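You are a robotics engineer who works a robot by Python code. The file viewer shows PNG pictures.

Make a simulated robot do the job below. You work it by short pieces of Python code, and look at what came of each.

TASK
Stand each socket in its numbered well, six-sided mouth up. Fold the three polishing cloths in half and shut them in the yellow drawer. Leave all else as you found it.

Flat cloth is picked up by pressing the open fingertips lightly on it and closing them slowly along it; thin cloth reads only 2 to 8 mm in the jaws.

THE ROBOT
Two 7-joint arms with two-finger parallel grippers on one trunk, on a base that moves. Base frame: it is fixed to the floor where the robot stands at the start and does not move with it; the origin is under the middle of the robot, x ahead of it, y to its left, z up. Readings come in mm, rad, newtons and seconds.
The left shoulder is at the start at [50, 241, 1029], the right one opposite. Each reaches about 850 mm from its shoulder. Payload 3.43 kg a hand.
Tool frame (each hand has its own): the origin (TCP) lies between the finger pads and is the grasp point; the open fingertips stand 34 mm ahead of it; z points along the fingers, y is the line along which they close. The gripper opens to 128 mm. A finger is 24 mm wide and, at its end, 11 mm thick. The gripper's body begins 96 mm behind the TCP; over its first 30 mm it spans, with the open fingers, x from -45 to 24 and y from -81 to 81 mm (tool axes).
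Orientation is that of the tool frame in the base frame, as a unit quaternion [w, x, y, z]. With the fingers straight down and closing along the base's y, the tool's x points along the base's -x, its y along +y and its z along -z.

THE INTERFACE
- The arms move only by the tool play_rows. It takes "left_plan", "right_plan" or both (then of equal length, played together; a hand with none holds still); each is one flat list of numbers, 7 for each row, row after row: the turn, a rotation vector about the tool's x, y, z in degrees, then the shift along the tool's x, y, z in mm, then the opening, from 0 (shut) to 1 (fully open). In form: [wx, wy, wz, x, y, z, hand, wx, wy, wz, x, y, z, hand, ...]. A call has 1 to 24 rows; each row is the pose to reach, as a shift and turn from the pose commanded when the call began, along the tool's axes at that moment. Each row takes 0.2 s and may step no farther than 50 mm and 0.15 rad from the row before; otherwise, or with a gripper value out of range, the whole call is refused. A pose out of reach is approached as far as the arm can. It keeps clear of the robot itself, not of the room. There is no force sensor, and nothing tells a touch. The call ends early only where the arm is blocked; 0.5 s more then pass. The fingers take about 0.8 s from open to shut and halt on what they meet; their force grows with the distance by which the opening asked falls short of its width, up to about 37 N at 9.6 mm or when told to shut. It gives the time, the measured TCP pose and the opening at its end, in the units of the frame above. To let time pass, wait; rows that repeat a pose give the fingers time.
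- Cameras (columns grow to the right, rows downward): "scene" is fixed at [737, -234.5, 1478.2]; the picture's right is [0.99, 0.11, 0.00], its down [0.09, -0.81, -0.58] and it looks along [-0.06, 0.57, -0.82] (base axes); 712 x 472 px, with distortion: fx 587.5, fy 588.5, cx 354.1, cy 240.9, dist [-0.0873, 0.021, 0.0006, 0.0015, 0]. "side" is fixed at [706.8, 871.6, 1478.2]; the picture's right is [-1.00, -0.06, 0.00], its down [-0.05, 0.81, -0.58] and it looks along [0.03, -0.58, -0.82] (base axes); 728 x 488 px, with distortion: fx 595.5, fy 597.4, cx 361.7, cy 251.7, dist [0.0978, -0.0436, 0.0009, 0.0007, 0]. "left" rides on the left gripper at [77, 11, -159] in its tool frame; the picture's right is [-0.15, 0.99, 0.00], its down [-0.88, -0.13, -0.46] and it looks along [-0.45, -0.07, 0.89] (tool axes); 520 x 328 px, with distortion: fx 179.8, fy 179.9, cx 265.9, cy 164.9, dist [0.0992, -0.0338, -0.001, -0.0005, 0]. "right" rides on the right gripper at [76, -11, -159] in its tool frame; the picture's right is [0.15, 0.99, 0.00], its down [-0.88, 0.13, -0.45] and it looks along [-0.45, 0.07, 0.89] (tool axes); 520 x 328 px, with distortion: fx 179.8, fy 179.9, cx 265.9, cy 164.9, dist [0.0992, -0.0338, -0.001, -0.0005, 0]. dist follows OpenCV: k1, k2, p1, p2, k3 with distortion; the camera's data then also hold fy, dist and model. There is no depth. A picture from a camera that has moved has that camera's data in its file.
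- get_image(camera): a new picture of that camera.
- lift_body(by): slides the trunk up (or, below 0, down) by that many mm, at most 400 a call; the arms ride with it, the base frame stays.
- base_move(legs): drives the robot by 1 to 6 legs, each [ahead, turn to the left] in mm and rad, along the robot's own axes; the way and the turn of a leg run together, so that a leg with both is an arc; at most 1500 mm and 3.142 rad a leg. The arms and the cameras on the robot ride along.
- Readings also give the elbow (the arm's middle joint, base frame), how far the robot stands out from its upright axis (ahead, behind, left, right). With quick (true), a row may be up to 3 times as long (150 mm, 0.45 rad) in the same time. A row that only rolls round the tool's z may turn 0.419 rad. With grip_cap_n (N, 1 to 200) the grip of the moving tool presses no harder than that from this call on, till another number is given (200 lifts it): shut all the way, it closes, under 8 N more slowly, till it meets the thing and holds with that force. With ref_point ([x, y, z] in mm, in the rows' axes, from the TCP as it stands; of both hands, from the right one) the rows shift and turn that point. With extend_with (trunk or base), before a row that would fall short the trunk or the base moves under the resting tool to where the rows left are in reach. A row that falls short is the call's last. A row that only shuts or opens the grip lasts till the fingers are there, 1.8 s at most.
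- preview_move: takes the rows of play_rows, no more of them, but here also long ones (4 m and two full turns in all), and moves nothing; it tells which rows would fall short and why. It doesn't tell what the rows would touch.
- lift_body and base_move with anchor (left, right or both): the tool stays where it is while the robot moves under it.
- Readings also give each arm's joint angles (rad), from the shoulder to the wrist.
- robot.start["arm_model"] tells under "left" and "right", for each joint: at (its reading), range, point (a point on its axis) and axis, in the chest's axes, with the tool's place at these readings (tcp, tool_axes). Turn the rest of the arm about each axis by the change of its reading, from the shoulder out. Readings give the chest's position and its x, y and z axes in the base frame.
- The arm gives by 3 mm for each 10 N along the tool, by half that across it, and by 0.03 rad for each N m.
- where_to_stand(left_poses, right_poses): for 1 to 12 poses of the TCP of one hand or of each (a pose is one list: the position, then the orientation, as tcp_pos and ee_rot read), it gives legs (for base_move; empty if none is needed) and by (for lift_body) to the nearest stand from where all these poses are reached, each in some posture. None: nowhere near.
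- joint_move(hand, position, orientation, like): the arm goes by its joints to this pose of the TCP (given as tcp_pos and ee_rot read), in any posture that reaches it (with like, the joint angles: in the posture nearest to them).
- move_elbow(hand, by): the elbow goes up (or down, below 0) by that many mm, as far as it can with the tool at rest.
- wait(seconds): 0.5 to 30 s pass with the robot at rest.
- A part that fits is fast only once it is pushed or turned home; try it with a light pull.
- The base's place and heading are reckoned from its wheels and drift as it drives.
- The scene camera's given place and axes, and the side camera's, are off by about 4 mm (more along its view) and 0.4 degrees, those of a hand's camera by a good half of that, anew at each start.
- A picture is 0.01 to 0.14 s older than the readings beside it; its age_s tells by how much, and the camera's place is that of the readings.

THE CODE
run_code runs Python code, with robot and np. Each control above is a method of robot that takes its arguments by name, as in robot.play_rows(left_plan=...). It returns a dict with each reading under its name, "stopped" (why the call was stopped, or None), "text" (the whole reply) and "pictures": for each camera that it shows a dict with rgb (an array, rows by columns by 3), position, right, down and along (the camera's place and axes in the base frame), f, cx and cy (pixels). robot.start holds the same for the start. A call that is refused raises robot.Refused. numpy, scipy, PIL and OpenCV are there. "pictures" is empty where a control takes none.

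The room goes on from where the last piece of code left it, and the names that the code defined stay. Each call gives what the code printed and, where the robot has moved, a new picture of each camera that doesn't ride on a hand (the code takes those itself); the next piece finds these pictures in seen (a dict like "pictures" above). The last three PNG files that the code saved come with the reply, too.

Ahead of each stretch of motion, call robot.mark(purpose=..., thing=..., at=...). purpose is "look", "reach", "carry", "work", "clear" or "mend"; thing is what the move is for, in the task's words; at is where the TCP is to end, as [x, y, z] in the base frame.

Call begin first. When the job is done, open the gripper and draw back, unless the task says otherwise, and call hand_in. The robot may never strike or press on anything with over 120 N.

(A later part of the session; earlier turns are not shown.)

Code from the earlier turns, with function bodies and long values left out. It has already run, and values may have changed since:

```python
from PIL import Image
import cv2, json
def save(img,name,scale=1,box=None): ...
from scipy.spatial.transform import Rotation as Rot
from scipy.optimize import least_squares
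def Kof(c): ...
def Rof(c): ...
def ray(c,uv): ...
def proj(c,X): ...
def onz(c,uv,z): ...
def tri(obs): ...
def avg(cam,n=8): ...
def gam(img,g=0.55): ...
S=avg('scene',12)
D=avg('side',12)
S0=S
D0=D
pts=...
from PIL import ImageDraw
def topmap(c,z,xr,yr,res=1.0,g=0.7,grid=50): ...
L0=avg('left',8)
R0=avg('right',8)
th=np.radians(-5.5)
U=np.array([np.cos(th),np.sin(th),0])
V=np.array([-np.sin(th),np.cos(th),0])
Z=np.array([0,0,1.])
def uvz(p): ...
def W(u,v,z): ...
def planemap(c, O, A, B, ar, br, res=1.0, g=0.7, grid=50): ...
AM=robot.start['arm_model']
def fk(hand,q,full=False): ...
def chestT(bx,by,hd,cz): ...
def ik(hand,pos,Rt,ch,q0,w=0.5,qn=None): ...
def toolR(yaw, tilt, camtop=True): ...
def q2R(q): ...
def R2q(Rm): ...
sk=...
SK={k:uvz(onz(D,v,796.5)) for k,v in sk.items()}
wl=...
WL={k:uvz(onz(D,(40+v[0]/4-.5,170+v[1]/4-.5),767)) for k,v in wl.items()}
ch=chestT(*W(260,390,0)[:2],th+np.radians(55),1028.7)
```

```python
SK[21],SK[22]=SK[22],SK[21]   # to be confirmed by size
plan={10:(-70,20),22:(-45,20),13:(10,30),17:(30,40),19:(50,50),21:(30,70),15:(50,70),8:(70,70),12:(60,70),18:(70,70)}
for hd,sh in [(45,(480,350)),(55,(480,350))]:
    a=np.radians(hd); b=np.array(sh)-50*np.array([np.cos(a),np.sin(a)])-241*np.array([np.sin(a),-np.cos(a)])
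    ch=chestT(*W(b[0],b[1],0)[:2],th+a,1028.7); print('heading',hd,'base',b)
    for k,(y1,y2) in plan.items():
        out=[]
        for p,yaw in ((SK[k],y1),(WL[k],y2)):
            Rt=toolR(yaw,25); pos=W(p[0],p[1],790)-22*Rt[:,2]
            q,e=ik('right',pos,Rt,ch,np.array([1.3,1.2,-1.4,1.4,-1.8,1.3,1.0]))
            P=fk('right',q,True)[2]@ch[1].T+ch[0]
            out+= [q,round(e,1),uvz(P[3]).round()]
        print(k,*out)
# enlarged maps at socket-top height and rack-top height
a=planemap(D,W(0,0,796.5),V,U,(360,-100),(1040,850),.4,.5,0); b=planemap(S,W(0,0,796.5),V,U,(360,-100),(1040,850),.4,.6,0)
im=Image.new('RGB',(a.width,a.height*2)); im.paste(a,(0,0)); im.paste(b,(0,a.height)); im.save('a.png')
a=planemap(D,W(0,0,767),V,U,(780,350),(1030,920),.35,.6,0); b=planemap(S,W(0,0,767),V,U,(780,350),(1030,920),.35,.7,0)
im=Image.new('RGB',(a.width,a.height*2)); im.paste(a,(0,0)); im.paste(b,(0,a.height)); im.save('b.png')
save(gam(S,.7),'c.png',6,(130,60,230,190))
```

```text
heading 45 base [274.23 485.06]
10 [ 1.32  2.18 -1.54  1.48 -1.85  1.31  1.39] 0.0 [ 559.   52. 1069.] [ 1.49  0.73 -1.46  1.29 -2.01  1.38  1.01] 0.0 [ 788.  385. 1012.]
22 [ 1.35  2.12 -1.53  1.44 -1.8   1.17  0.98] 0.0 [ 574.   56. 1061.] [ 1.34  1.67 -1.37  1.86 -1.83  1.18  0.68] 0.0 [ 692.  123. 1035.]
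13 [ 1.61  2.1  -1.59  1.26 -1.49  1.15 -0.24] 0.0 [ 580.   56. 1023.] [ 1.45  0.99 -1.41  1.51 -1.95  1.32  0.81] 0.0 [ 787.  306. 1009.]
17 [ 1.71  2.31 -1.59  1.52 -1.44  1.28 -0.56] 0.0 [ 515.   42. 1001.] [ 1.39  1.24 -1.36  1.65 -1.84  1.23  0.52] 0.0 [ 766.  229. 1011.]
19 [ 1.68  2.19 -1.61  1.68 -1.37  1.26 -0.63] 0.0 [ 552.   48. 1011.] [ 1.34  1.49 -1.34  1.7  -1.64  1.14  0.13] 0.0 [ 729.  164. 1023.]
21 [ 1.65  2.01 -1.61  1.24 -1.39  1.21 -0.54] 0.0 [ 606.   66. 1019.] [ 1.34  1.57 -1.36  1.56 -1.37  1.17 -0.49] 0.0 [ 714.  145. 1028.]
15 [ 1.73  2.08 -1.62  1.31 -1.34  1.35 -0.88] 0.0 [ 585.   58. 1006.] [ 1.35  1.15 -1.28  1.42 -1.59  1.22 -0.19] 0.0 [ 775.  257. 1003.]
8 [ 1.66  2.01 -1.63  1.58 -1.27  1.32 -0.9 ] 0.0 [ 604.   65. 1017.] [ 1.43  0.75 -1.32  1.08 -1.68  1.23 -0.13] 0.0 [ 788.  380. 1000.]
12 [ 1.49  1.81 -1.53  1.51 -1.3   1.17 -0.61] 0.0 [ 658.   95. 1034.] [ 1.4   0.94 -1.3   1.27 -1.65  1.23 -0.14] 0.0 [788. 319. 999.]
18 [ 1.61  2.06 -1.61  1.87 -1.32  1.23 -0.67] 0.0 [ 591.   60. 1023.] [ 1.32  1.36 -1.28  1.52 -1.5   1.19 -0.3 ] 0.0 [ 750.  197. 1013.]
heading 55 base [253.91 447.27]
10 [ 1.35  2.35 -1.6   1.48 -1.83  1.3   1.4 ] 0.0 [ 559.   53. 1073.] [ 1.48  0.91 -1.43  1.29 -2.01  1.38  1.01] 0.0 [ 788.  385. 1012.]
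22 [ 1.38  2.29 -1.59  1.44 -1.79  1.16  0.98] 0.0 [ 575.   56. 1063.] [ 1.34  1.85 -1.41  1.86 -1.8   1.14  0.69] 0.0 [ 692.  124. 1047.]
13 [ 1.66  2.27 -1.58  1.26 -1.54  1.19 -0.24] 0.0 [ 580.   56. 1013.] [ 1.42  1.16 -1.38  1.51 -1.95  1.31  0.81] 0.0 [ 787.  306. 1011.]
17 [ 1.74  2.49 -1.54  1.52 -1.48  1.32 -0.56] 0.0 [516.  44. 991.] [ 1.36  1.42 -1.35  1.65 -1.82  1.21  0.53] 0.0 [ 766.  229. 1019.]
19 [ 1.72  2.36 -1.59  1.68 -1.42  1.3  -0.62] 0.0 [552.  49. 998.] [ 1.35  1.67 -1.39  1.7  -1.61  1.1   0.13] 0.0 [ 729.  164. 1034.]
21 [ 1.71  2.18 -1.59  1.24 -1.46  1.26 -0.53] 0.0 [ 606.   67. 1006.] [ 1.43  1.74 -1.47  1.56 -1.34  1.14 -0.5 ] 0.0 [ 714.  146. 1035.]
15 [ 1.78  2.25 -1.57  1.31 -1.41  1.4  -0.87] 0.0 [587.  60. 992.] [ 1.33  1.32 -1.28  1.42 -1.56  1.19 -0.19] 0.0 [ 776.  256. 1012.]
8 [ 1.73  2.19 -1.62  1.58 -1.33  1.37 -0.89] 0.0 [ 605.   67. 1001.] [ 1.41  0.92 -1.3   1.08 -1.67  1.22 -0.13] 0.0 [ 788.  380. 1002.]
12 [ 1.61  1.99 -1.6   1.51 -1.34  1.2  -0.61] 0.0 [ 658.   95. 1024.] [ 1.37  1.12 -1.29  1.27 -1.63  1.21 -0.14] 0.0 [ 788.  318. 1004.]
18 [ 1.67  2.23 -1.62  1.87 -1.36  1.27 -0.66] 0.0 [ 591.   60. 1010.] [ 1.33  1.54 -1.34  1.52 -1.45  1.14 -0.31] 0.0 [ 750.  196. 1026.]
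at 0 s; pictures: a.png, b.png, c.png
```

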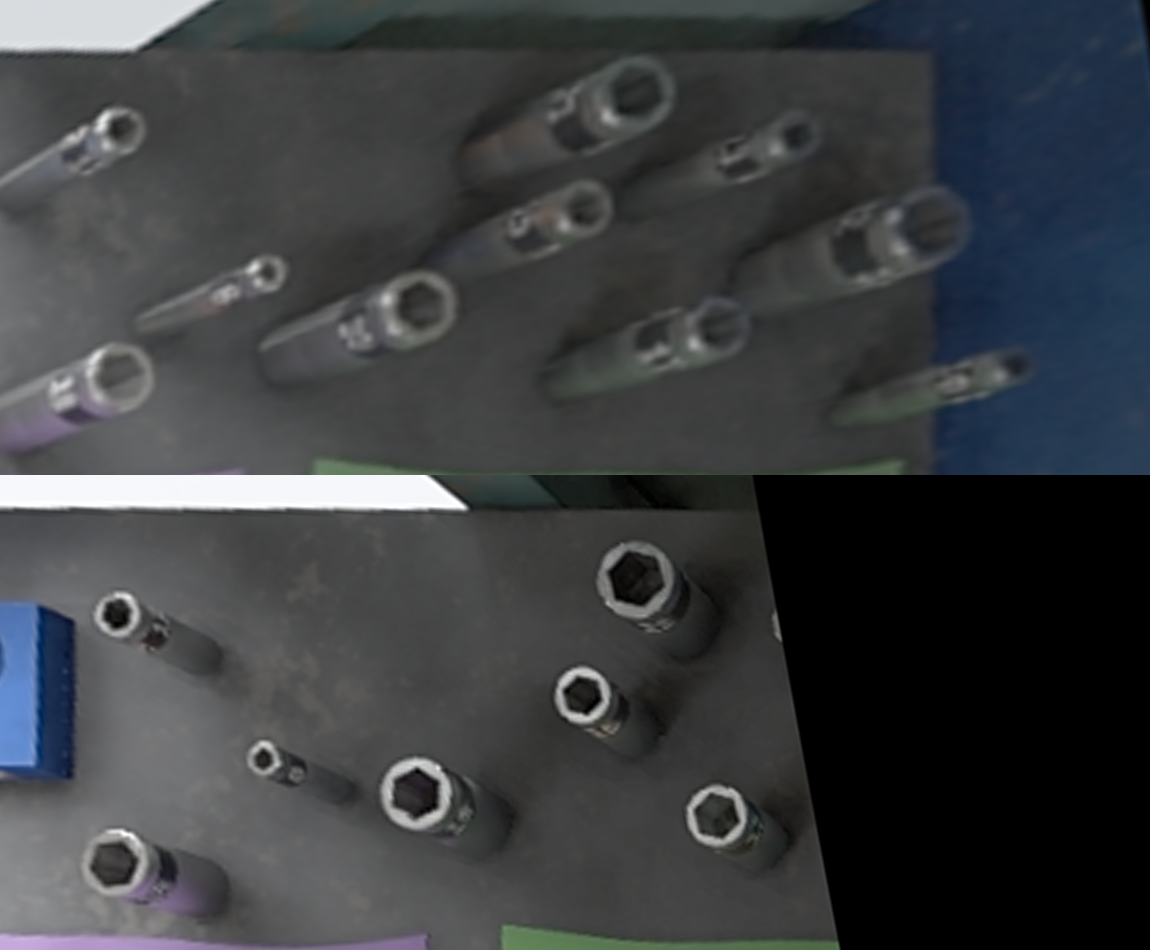

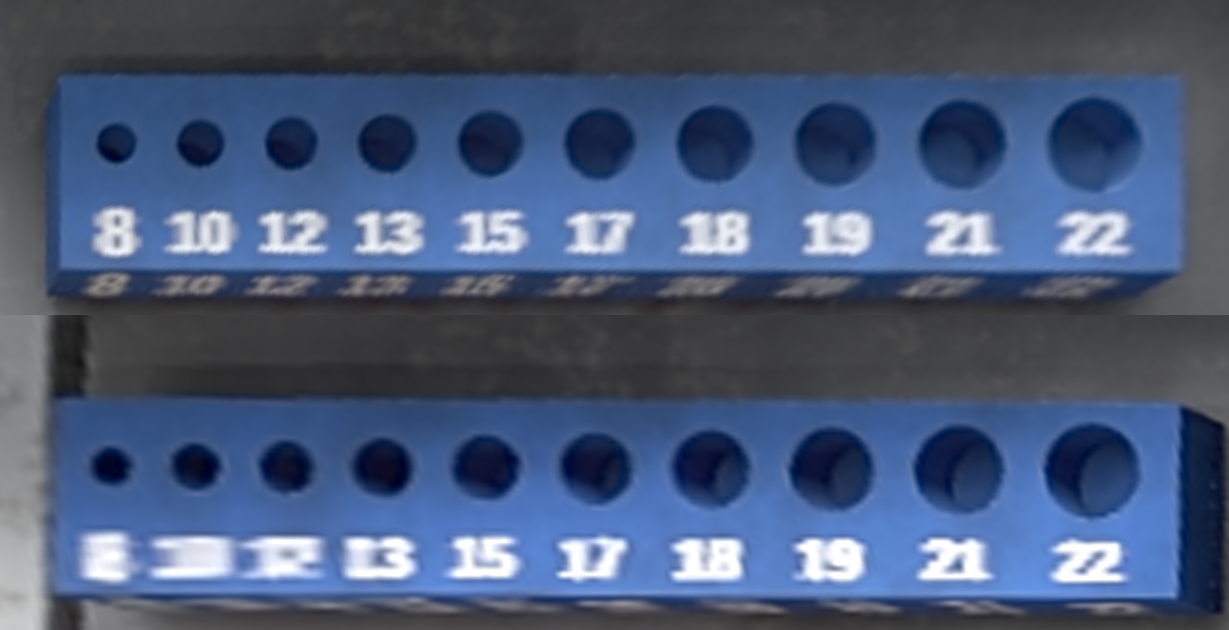

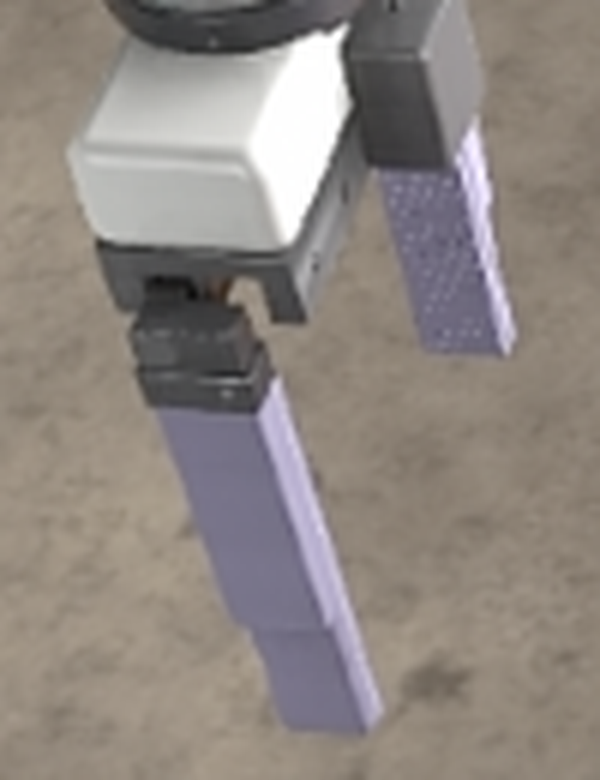

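```python
from scipy.ndimage import map_coordinates, gaussian_filter1d
def sample(c,P,chan=None):
    uv=proj(c,P.reshape(-1,3)); im=np.asarray(c['rgb'],float)
    g=im.mean(2) if chan is None else im@np.array(chan,float)
    return map_coordinates(g,[uv[:,1],uv[:,0]],order=3,mode='nearest').reshape(P.shape[:-1])
def fitcircle(c,C,r,sign=1,win=3.5,chan=None,angs=None,it=3,fixr=False):
    # C: base-frame centre (z held). sign +1: brighter outside
    C=np.array(C,float); angs=np.linspace(0,2*np.pi,72,endpoint=False) if angs is None else angs
    dirs=np.c_[np.cos(angs),np.sin(angs),0*angs]
    for i in range(it):
        rs=np.arange(max(r-win,.5),r+win,.1)
        I=sample(c,C+dirs[:,None,:]*rs[None,:,None],chan)
        G=sign*gaussian_filter1d(I,3,axis=1,order=1,mode='nearest'); j=G.argmax(1); w=G.max(1)
        ok=(j>1)&(j<len(rs)-2)&(w>0.25*np.median(w))
        pts=C[:2]+dirs[ok,:2]*rs[j[ok],None]
        f=lambda p:np.hypot(*(pts-p[:2]).T)-(r if fixr else p[2])
        s=least_squares(f,np.r_[C[:2],r],loss='soft_l1',f_scale=.25); C[:2]=s.x[:2]
        if not fixr: r=s.x[2]
    return C,r,np.median(np.abs(s.fun)),ok.mean()
WD=dict(zip([8,10,12,13,15,17,18,19,21,22],[14,16,18,20,22,24,26,28,30,32]))
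WS={};WDD={}
for k in WD:
    a=fitcircle(D,W(*WL[k]),WD[k]/2,chan=[0,.3,.7]); b=fitcircle(S,W(*WL[k])+W(-1.5,1.5,0),WD[k]/2,chan=[0,.3,.7])
    WDD[k]=uvz(a[0]);WS[k]=uvz(b[0])
    print(k,uvz(a[0]),round(2*a[1],2),round(a[2],2),'|',uvz(b[0]),round(2*b[1],2),round(b[2],2))
def drive_end(p,legs):
    x,y,h=p
    for d,a in legs:
        ch_=d if abs(a)<1e-6 else 2*d/a*np.sin(a/2)
        x+=ch_*np.cos(h+a/2); y+=ch_*np.sin(h+a/2); h+=a
    return np.array([x,y,h])
a=np.radians(48); b=np.array([480,352])-50*np.array([np.cos(a),np.sin(a)])-241*np.array([np.sin(a),-np.cos(a)])
goal=np.r_[W(b[0],b[1],0)[:2],th+a]
s=least_squares(lambda p:(drive_end(robot.start['robot x, y, heading'],[[60,p[0]],[p[1],p[2]]])-goal)*[1,1,500],[1.2,500,-.5])
legs=[[60,float(s.x[0])],[float(s.x[1]),float(s.x[2])]]; print(goal,legs)
robot.mark(purpose='reach',thing='sockets',at=[float(goal[0]+440*np.cos(goal[2])+28*np.sin(goal[2])),float(goal[1]+440*np.sin(goal[2])-28*np.cos(goal[2])),817.])
st=robot.base_move(legs=legs); print(st['text'])
```

```text
8 [979.96 739.35 767.  ] 13.97 0.1 | [977.15 741.16 767.  ] 13.21 0.19
10 [979.97 709.91 767.  ] 16.55 0.09 | [976.98 711.57 767.  ] 16.24 0.19
12 [979.96 678.17 767.  ] 18.54 0.1 | [976.88 679.81 767.  ] 18.34 0.1
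13 [979.91 644.51 767.  ] 20.57 0.11 | [976.62 646.25 767.  ] 20.64 0.11
15 [979.85 608.51 767.  ] 23.02 0.1 | [976.63 610.1  767.  ] 22.83 0.19
17 [979.75 570.27 767.  ] 24.91 0.15 | [976.26 571.58 767.  ] 24.99 0.12
18 [979.69 529.95 767.  ] 26.95 0.1 | [976.06 531.4  767.  ] 27.18 0.1
19 [979.62 487.76 767.  ] 29.06 0.1 | [976.   488.92 767.  ] 29.25 0.2
21 [979.53 443.44 767.  ] 31.04 0.11 | [975.84 444.43 767.  ] 31.09 0.19
22 [979.55 397.26 767.  ] 32.86 0.11 | [975.59 397.9  767.  ] 33.23 0.1
[311.85 448.28   0.74] [[60, 1.2638876105909642], [499.69103364653364, -0.525122678493374]]
clock: 6.1
left_tcp_pos: [327.6, 1029.1, 827.5]
left_ee_rot: [-0.001, -0.367, 0.93, 0.0]
left_width: 128.2
left_joint angles: [-0.6, 2.047, 0.442, 1.82, 1.911, -1.285, 0.442]
left_elbow: [58.0, 923.0, 1142.0]
right_tcp_pos: [639.6, 725.7, 816.6]
right_ee_rot: [0.001, -0.367, 0.93, 0.0]
right_width: 128.2
right_joint angles: [1.487, 0.295, -1.395, 1.644, -1.642, 1.728, -1.806]
right_elbow: [769.0, 458.0, 1007.0]
trunk travel left (down, up): [-200.0, 201.0]
robot x, y, heading: [298.3, 449.0, 0.756]
stands out: [480.0, 280.0, 580.0, 370.0]
chest position: [298.5, 446.2, 1028.8]
chest axes: [[0.7309, 0.6824, 0.0002], [-0.6824, 0.7309, 0.0], [-0.0001, -0.0001, 1.0]]
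at 6 s; pictures: scene, side
```

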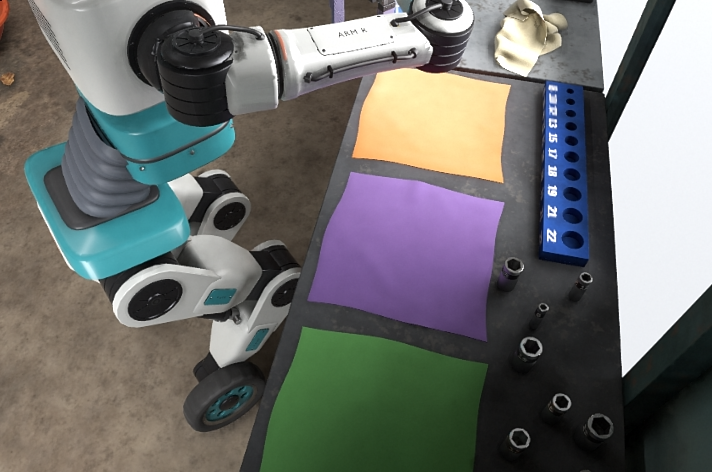

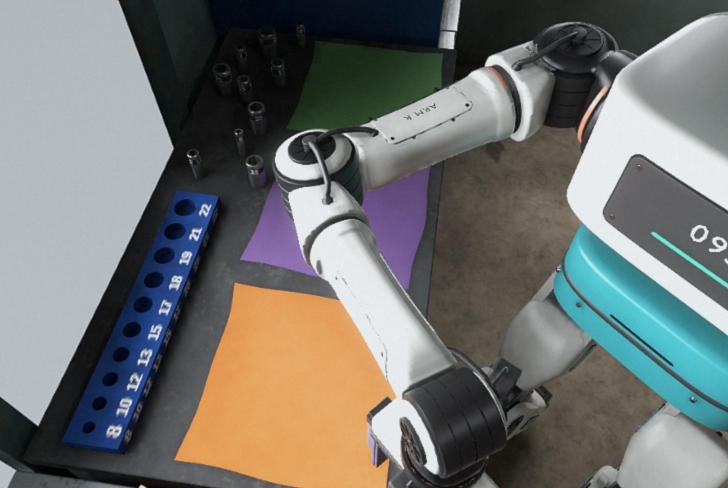

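```python
R1=avg('right',6); L1=avg('left',4)
planemap(R1,W(0,0,748),V,U,(1100,300),(1100,450),.8).save('a.png')
planemap(S0,W(0,0,748),V,U,(1100,300),(1100,450),.8).save('b.png')
save(gam(L1,.8),'c.png',2)
```

```text
at 6 s; pictures: a.png, b.png, c.png
```

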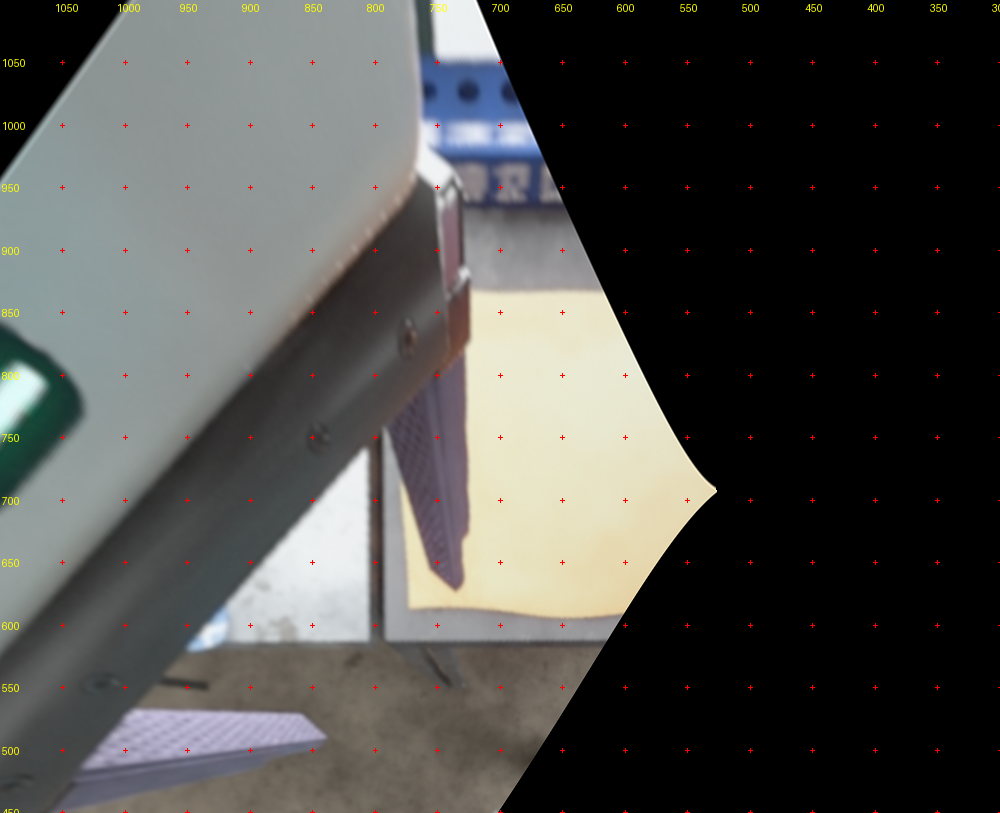

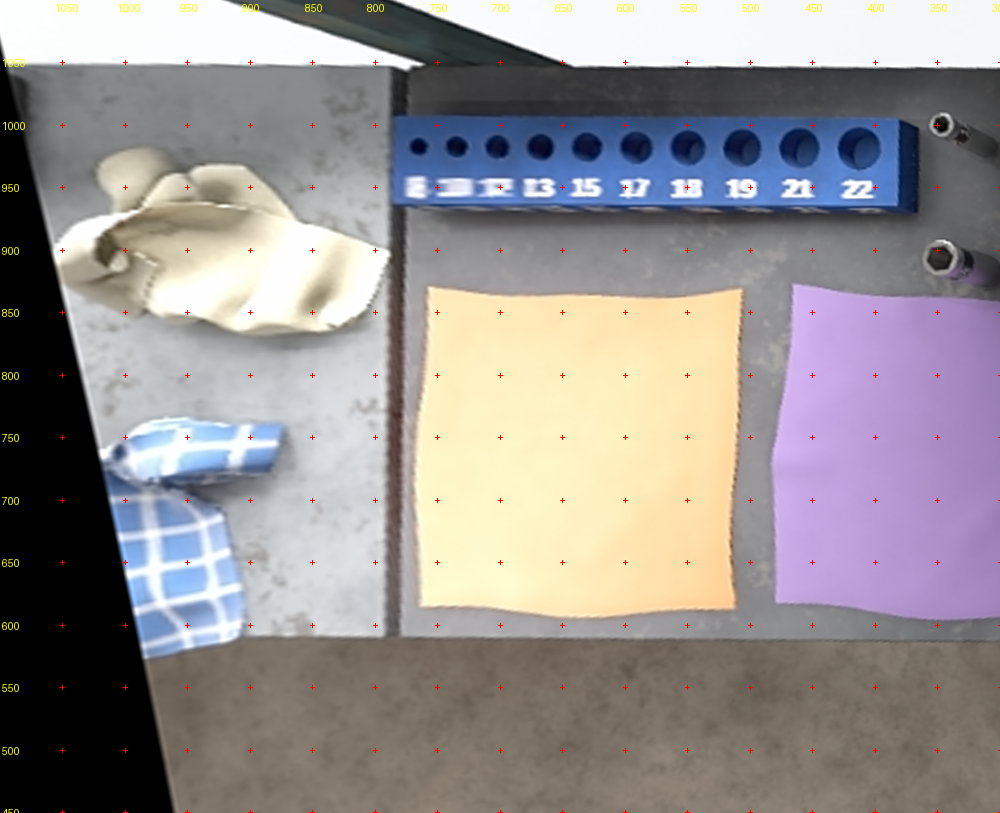

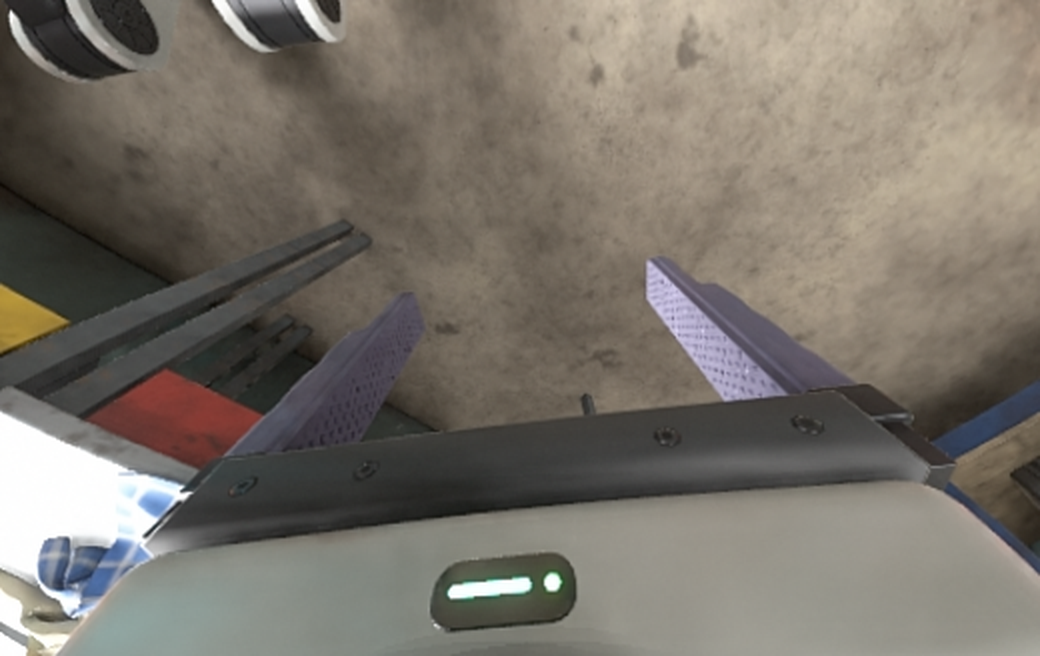

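```python
from scipy.spatial.transform import Slerp
CMD={};GR={'left':1.0,'right':1.0}
def meas(h,s=None):
    s=s or st; return np.array(s[h+'_tcp_pos'],float),q2R(s[h+'_ee_rot'])
for h in ('left','right'): CMD[h]=meas(h)
def wp(p,Rm,g=None,v=45,r=30,d=0): return dict(p=np.array(p,float)-d*Rm[:,2],R=Rm,g=g,v=v,r=r)
def dense(h,wps,M=120):
    P=[CMD[h][0]]+[w['p'] for w in wps]; Rs=[CMD[h][1]]+[w['R'] for w in wps]; G=[GR[h]]
    for w in wps: G.append(G[-1] if w['g'] is None else w['g'])
    n=len(wps); t=np.linspace(0,n,n*M+1); P=np.array(P)
    lin=lambda tt:np.stack([np.interp(tt,np.arange(n+1),P[:,i]) for i in range(3)],-1)
    X=lin(t)
    for i in range(1,n):
        r=wps[i-1]['r']; la=np.linalg.norm(P[i]-P[i-1]); lb=np.linalg.norm(P[i+1]-P[i])
        if r<=0 or la<1e-3 or lb<1e-3: continue
        a=min(r/la,.5); b=min(r/lb,.5); m=(t>i-a)&(t<i+b)
        s=np.where(t[m]<i,.5*(t[m]-(i-a))/a,.5+.5*(t[m]-i)/b)[:,None]
        X[m]=(1-s)**2*lin(i-a)+2*s*(1-s)*P[i]+s**2*lin(i+b)
    Q=Slerp(np.arange(n+1),Rot.from_matrix(Rs))(t)
    g=np.interp(t,np.arange(n+1),G); v=np.array([wps[min(int(x),n-1)]['v'] for x in (t[1:]+t[:-1])/2],float)
    return X,Q,g,v
def rows_for(plans,wmax=.135,acc=22.,minrows=1):
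    Ds={h:dense(h,w) for h,w in plans.items()}
    ds=np.max([np.maximum(np.linalg.norm(np.diff(X,axis=0),axis=1),(Q[:-1].inv()*Q[1:]).magnitude()*46/wmax) for X,Q,g,v in Ds.values()],0)+1e-6
    v=np.min([d[3] for d in Ds.values()],0); vn=np.r_[4,np.minimum(v[:-1],v[1:]),2]
    for i in range(1,len(vn)): vn[i]=min(vn[i],np.sqrt(vn[i-1]**2+2*acc*ds[i-1]))
    for i in range(len(vn)-2,-1,-1): vn[i]=min(vn[i],np.sqrt(vn[i+1]**2+2*acc*ds[i]))
    T=np.r_[0,np.cumsum(2*ds/(vn[1:]+vn[:-1]))]; N=max(int(np.ceil(T[-1]-.15)),minrows)
    idx=np.interp(np.linspace(0,T[-1],N+1)[1:],T,np.arange(len(T)))
    out={}
    for h,(X,Q,g,v) in Ds.items():
        k=np.arange(len(T)); Qi=Slerp(k,Q)(np.clip(idx,0,k[-1])).as_matrix()
        out[h]=[(np.array([np.interp(i,k,X[:,j]) for j in range(3)]),Qi[n],float(np.interp(i,k,g))) for n,i in enumerate(idx)]
    return out
def flat(h,rows):
    p0,R0_=CMD[h]; o=[]
    for p,Rm,g in rows: o+=list(np.degrees(Rot.from_matrix(R0_.T@Rm).as_rotvec()))+list(R0_.T@(p-p0))+[float(np.clip(g,0,1))]
    return [float(x) for x in o]
def report(hs):
    for h in hs:
        p,Rm=meas(h); print(f"t={st['clock']} {h} tcp uvz",uvz(p),'err',uvz(p-CMD[h][0]),'rot err mrad',(1000*Rot.from_matrix(Rm@CMD[h][1].T).as_rotvec()).round(1),'w',st[h+'_width'],'q',np.array(st[h+'_joint angles']),'elbow',uvz(st[h+'_elbow']).round(),'cz',st['chest position'][2])
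def play(rows,quiet=False,**kw):
    global st
    N=len(next(iter(rows.values())))
    for a in range(0,N,24):
        st=robot.play_rows(**{h+'_plan':flat(h,r[a:a+24]) for h,r in rows.items()},**kw)
        if st['stopped']:
            print('STOPPED',st['stopped']); print(st['text']); report(rows)
            for h in rows: CMD[h]=meas(h)
            raise RuntimeError('stopped')
        for h,r in rows.items(): l=r[a:a+24][-1]; CMD[h]=(l[0],l[1]); GR[h]=l[2]
    if not quiet: print(N,'rows'); report(rows)
def preview(rows):
    N=len(next(iter(rows.values()))); ii=np.unique(np.linspace(0,N-1,min(N,24)).round().astype(int))
    r=robot.preview_move(**{h+'_plan':flat(h,[r[i] for i in ii]) for h,r in rows.items()}); print(N,'rows:',r['text']); return r
def grip(h,g,n=1,**kw):
    hs=[h] if isinstance(h,str) else h
    play({a:[(CMD[a][0],CMD[a][1],g)]*n for a in hs},**kw)
OFF=np.array([-3,9,0.])
rows=rows_for({'right':[wp(W(790,660,890),toolR(-112,8),.7,r=120,d=22),wp(W(895,350,900),toolR(-88,16),.45,r=120,d=22),wp(W(900,50,862),toolR(-70,25),.25,d=22)]})
r=preview(rows); print(r.keys())
```

```text
22 rows: right hand would fall short: row 10, 11, 12, 13, 14, 15, 16, 17, 18, 19, 20, 21, 22 (row 10: joint 6, 7 at its end (1 is at the shoulder); short by 34.0 mm and 0.052 rad; another posture of the arm reaches the last pose; with extend_with the robot looks for a place from which the rows are in reach)
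dict_keys(['stopped', 'text', 'right hand would fall short', 'pictures'])
at 6 s; pictures: scene, side
```

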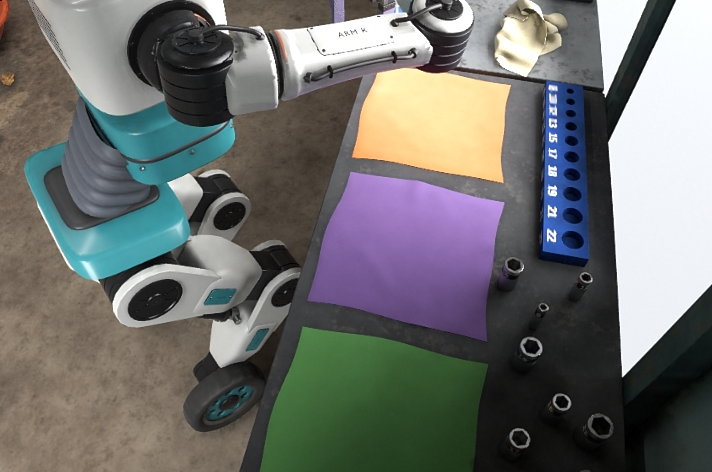

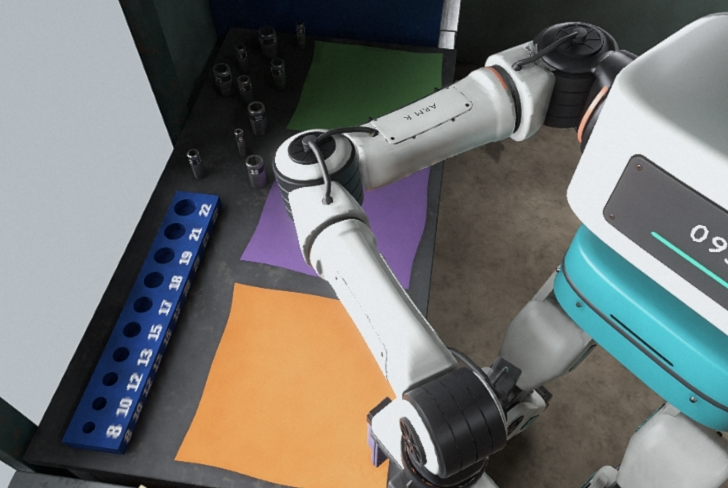

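```python
tgt=SK[18]+OFF
rows=rows_for({'right':[wp(W(800,600,870),toolR(150,12),.65,r=150,d=22),wp(W(tgt[0],tgt[1]+20,860),toolR(76,24),.38,r=25,d=22),wp(W(tgt[0],tgt[1],830),toolR(70,25),.36,d=22)]},wmax=.145)
r=preview(rows)
if 'fall short' not in r['text']:
    robot.mark(purpose='reach',thing='socket 18',at=list(map(float,rows['right'][-1][0])))
    play(rows)
    R2=avg('right',6); save(gam(R2,.7),'a.png',2.5)
    planemap(R2,W(0,0,767),V,U,(800,150),(1080,820),.55).save('b.png')
```

```text
22 rows: every row is in reach
22 rows
t=11.0 right tcp uvz [882.61 313.54 849.7 ] err [ 1.04  0.13 -0.24] rot err mrad [2.6 1.4 1.3] w 46.1 q [ 1.4   2.08 -1.38  1.83 -1.21  1.24 -0.67] elbow [ 590.   67. 1056.] cz 1029.4
at 11 s; pictures: scene, side, a.png, b.png
```

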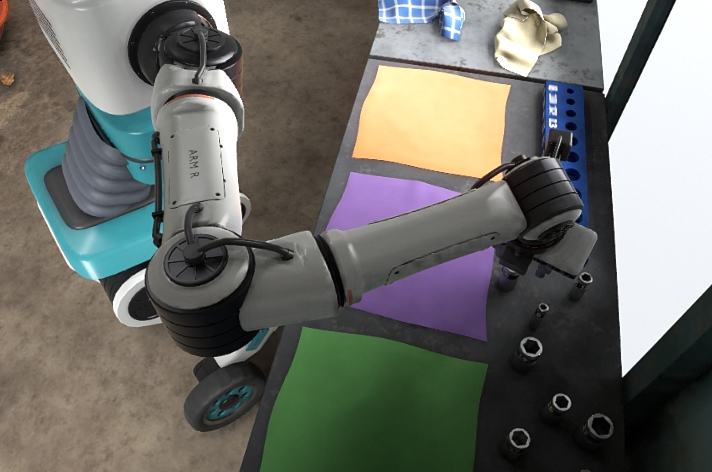

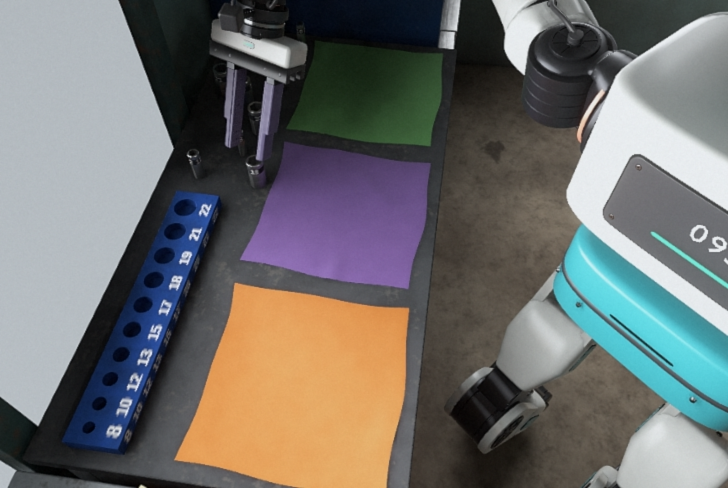

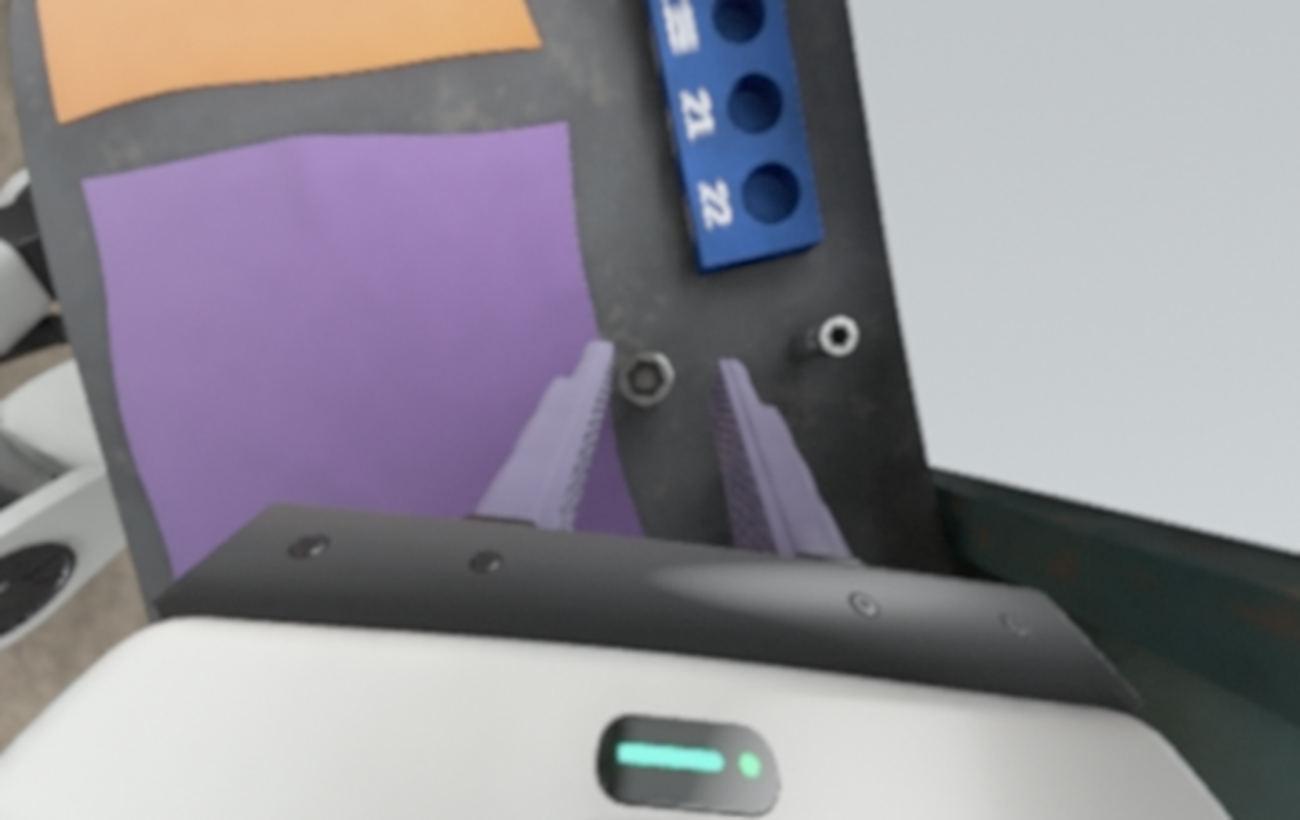

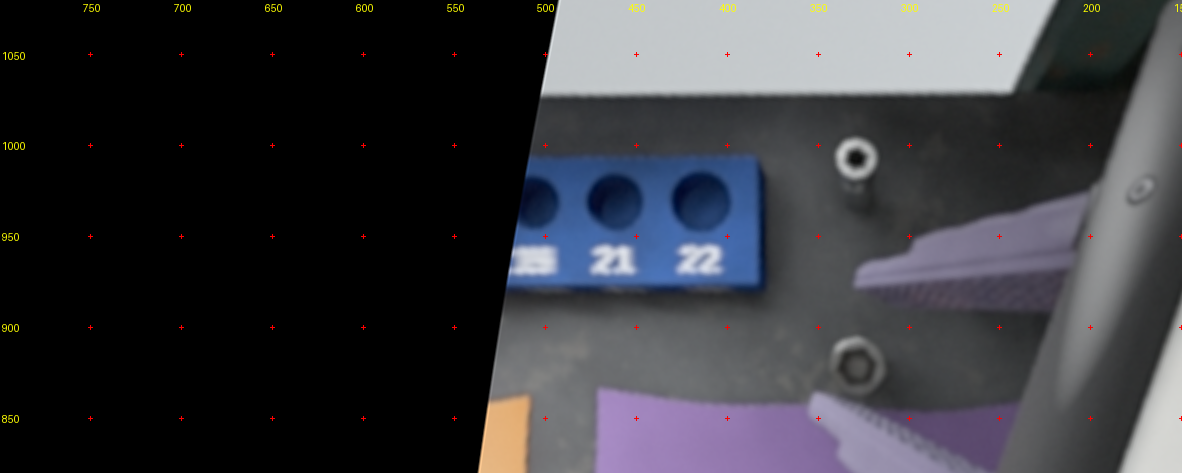

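```python
def overlay(c,pts,box,scale,g=.7,polys=()):
    im=Image.fromarray(gam(c,g).astype(np.uint8)).crop(box); im=im.resize((im.width*scale,im.height*scale),Image.BICUBIC); d=ImageDraw.Draw(im)
    f=lambda p:(np.atleast_2d(proj(c,p))+.5-box[:2])*scale
    if len(pts):
        for u,v in f(pts): d.line([u-3,v,u+3,v],fill=(255,0,0)); d.line([u,v-3,u,v+3],fill=(255,0,0))
    for pl in polys: d.line([tuple(x) for x in f(pl)],fill=(255,40,40))
    return im
def tips(p,Rm,w):
    out=[]
    for s in (-1,1):
        out.append(np.array([p+Rm@[x,s*(w/2+t),34] for x,t in ((12,0),(12,11),(-12,11),(-12,0),(12,0))]))
        for x,t in ((12,0),(12,11),(-12,0),(-12,11)): out.append(np.array([p+Rm@[x,s*(w/2+t),z] for z in (34,0)]))
    return out
def circ(C,r): a=np.linspace(0,2*np.pi,49); return C+r*np.c_[np.cos(a),np.sin(a),0*a]
def hcat(ims):
    o=Image.new('RGB',(sum(i.width for i in ims),max(i.height for i in ims))); x=0
    for i in ims: o.paste(i,(x,0)); x+=i.width
    return o
pl,Rl=meas('left',robot.start); pr,Rr=meas('right',robot.start)
hcat([overlay(S0,[],(160,90,230,190),7,polys=tips(pl,Rl,128.2)),overlay(D0,[],(565,200,645,330),6,polys=tips(pl,Rl,128.2)),overlay(D0,[],(520,20,580,110),6,polys=tips(pr,Rr,128.2))]).save('a.png')
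c18=fitcircle(R2,onz(R2,(646/2.5,378/2.5),796.5),12.5,-1); c12=fitcircle(R2,onz(R2,(838/2.5,335/2.5),796.5),9,-1)
w22=fitcircle(R2,W(969,414,767),16.5,chan=[0,.3,.7]); w21=fitcircle(R2,W(969,461,767),15.5,chan=[0,.3,.7])
for n,c in (('18',c18),('12',c12),('w22',w22),('w21',w21)): print(n,uvz(c[0]),2*c[1],c[2:])
p,Rm=meas('right')
overlay(R2,[],(210,20,360,190),7,polys=tips(p,Rm,46.1)+[circ(c[0],c[1]) for c in (c18,c12,w22,w21)]).save('b.png')
for nm,px,z in [('pu_fl',(568/2.5,122/2.5),748),('pu_nl',(82/2.5,180/2.5),748),('or_fr',(542/2.5,46/2.5),748),('or_nr',(59/2.5,125/2.5),748)]: print(nm,uvz(onz(R2,np.array(px)-.3,z)))
for k in ('pu_far_left','pu_near_left','or_far_right','or_near_right'): print(k,uvz(tri([(S0,pts[k][0]),(D0,pts[k][1])])[0]))
```

```text
18 [878.35 327.99 796.5 ] 27.425229954374167 (np.float64(0.3484594035441049), np.float64(0.9027777777777778))
12 [979.43 328.25 796.5 ] 19.252267584944253 (np.float64(0.09412115658876541), np.float64(1.0))
w22 [969.2  414.61 767.  ] 32.86126799819267 (np.float64(0.10210087703497983), np.float64(1.0))
w21 [969.06 461.89 767.  ] 30.725393718640014 (np.float64(0.10242744836591822), np.float64(1.0))
pu_fl [866.99 481.85 748.  ]
pu_nl [609.53 492.5  748.  ]
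or_fr [862.13 522.82 748.  ]
or_nr [604.15 523.29 748.  ]
pu_far_left [874.9  466.84 747.3 ]
pu_near_left [622.34 477.52 749.51]
or_far_right [871.32 508.05 748.89]
or_near_right [617.29 510.4  750.24]
at 11 s; pictures: a.png, b.png
```

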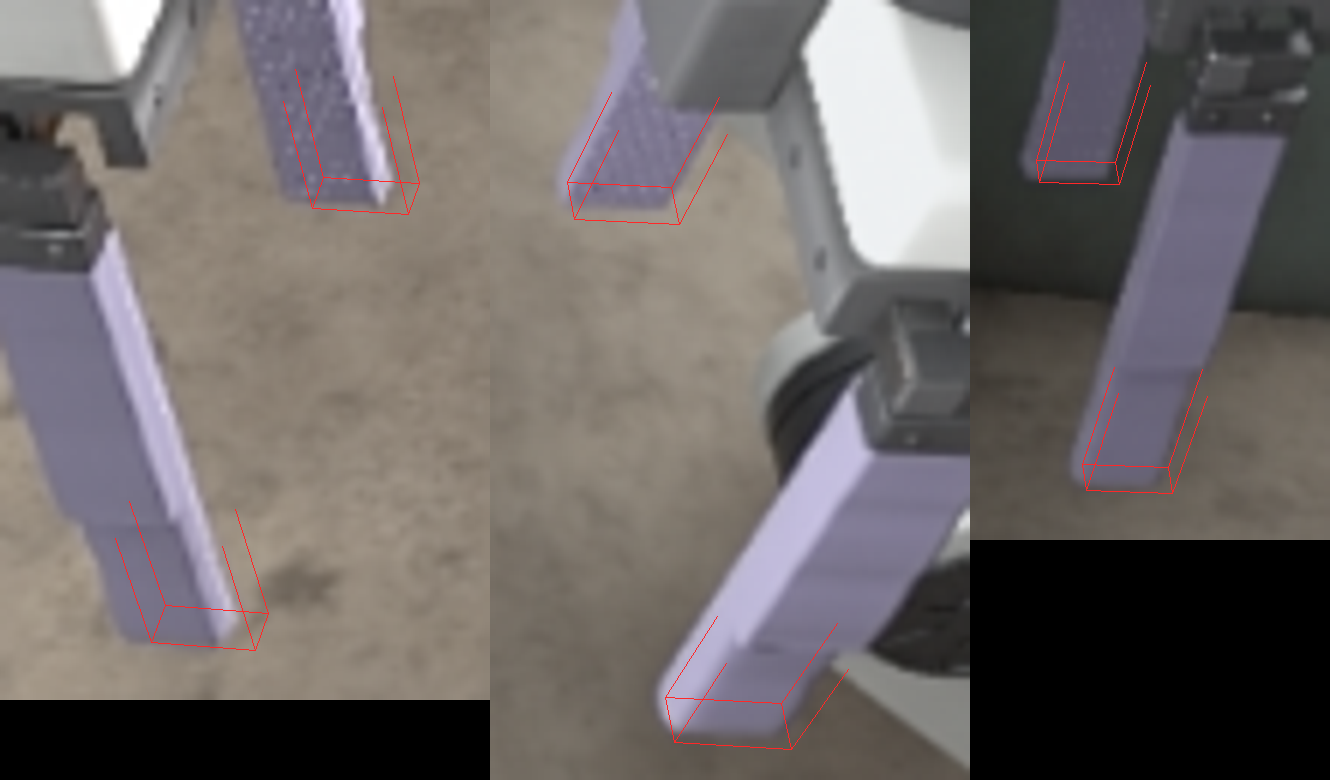

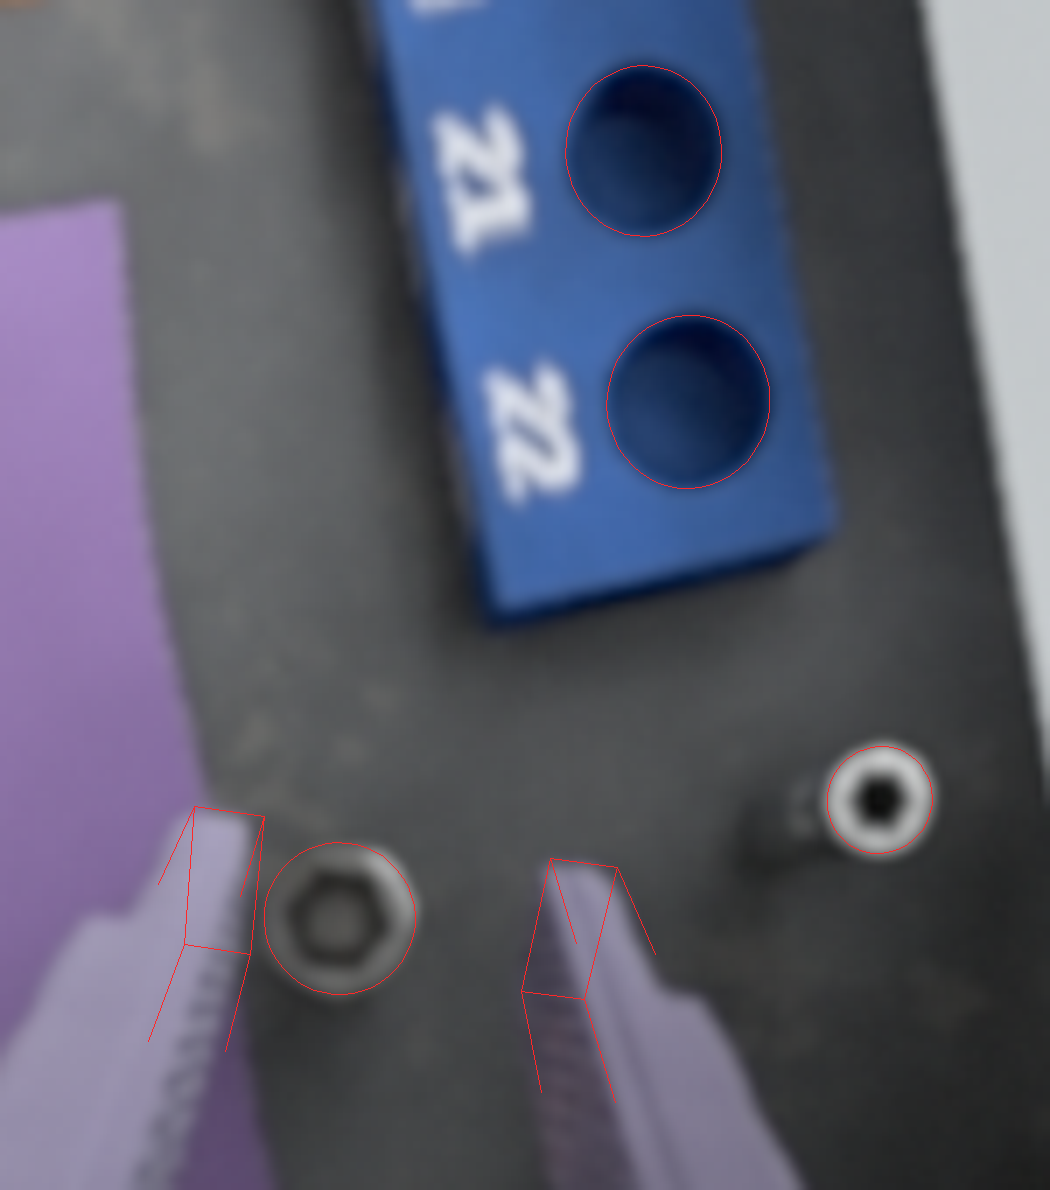

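```python
CAMFIX=np.array([0.,0.,0.])
def hcam(h='right',n=6):
    c=avg(h,n); c['tcp']=meas(h); return c
R2['tcp']=meas('right')
def Gpos(h='right',cmd=False):
    p,Rm=CMD[h] if cmd else meas(h); return p+22*Rm[:,2]
ZT=801
c18=fitcircle(R2,onz(R2,(646/2.5,378/2.5),ZT),13,-1); print(uvz(c18[0]),c18[1:])
Rm=CMD['right'][1]; err=Gpos()-Gpos(cmd=True)
tg=c18[0]+1.0*Rm[:,1]-err; tg[2]=787
robot.mark(purpose='reach',thing='socket 18',at=list(map(float,tg-22*Rm[:,2])))
play(rows_for({'right':[wp(tg+[0,0,25],Rm,.36,r=12,d=22),wp(tg,Rm,.33,v=20,d=22)]}))
R3=hcam()
grip('right',0,grip_cap_n=15)
R4=hcam()
hcat([overlay(c,[],(220,110,320,200),6,polys=tips(*c['tcp'],w)) for c,w in ((R3,42.2),(R4,st['right_width']))]).save('a.png')
```

```text
[878.26 327.85 801.  ] (np.float64(13.454094589664836), np.float64(0.3237354297975745), np.float64(0.9027777777777778))
3 rows
t=12.2 right tcp uvz [875.53 319.29 806.6 ] err [ 0.51  0.7  -0.34] rot err mrad [1.2 2.8 3.2] w 41.8 q [ 1.42  2.09 -1.52  1.87 -1.25  1.11 -0.67] elbow [ 589.   66. 1051.] cz 1029.2
1 rows
t=13.6 right tcp uvz [875.86 319.02 806.6 ] err [ 0.84  0.43 -0.34] rot err mrad [0.8 2.6 4.9] w 25.9 q [ 1.41  2.09 -1.52  1.87 -1.25  1.11 -0.67] elbow [ 589.   66. 1051.] cz 1029.2
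at 14 s; pictures: scene, side, a.png
```

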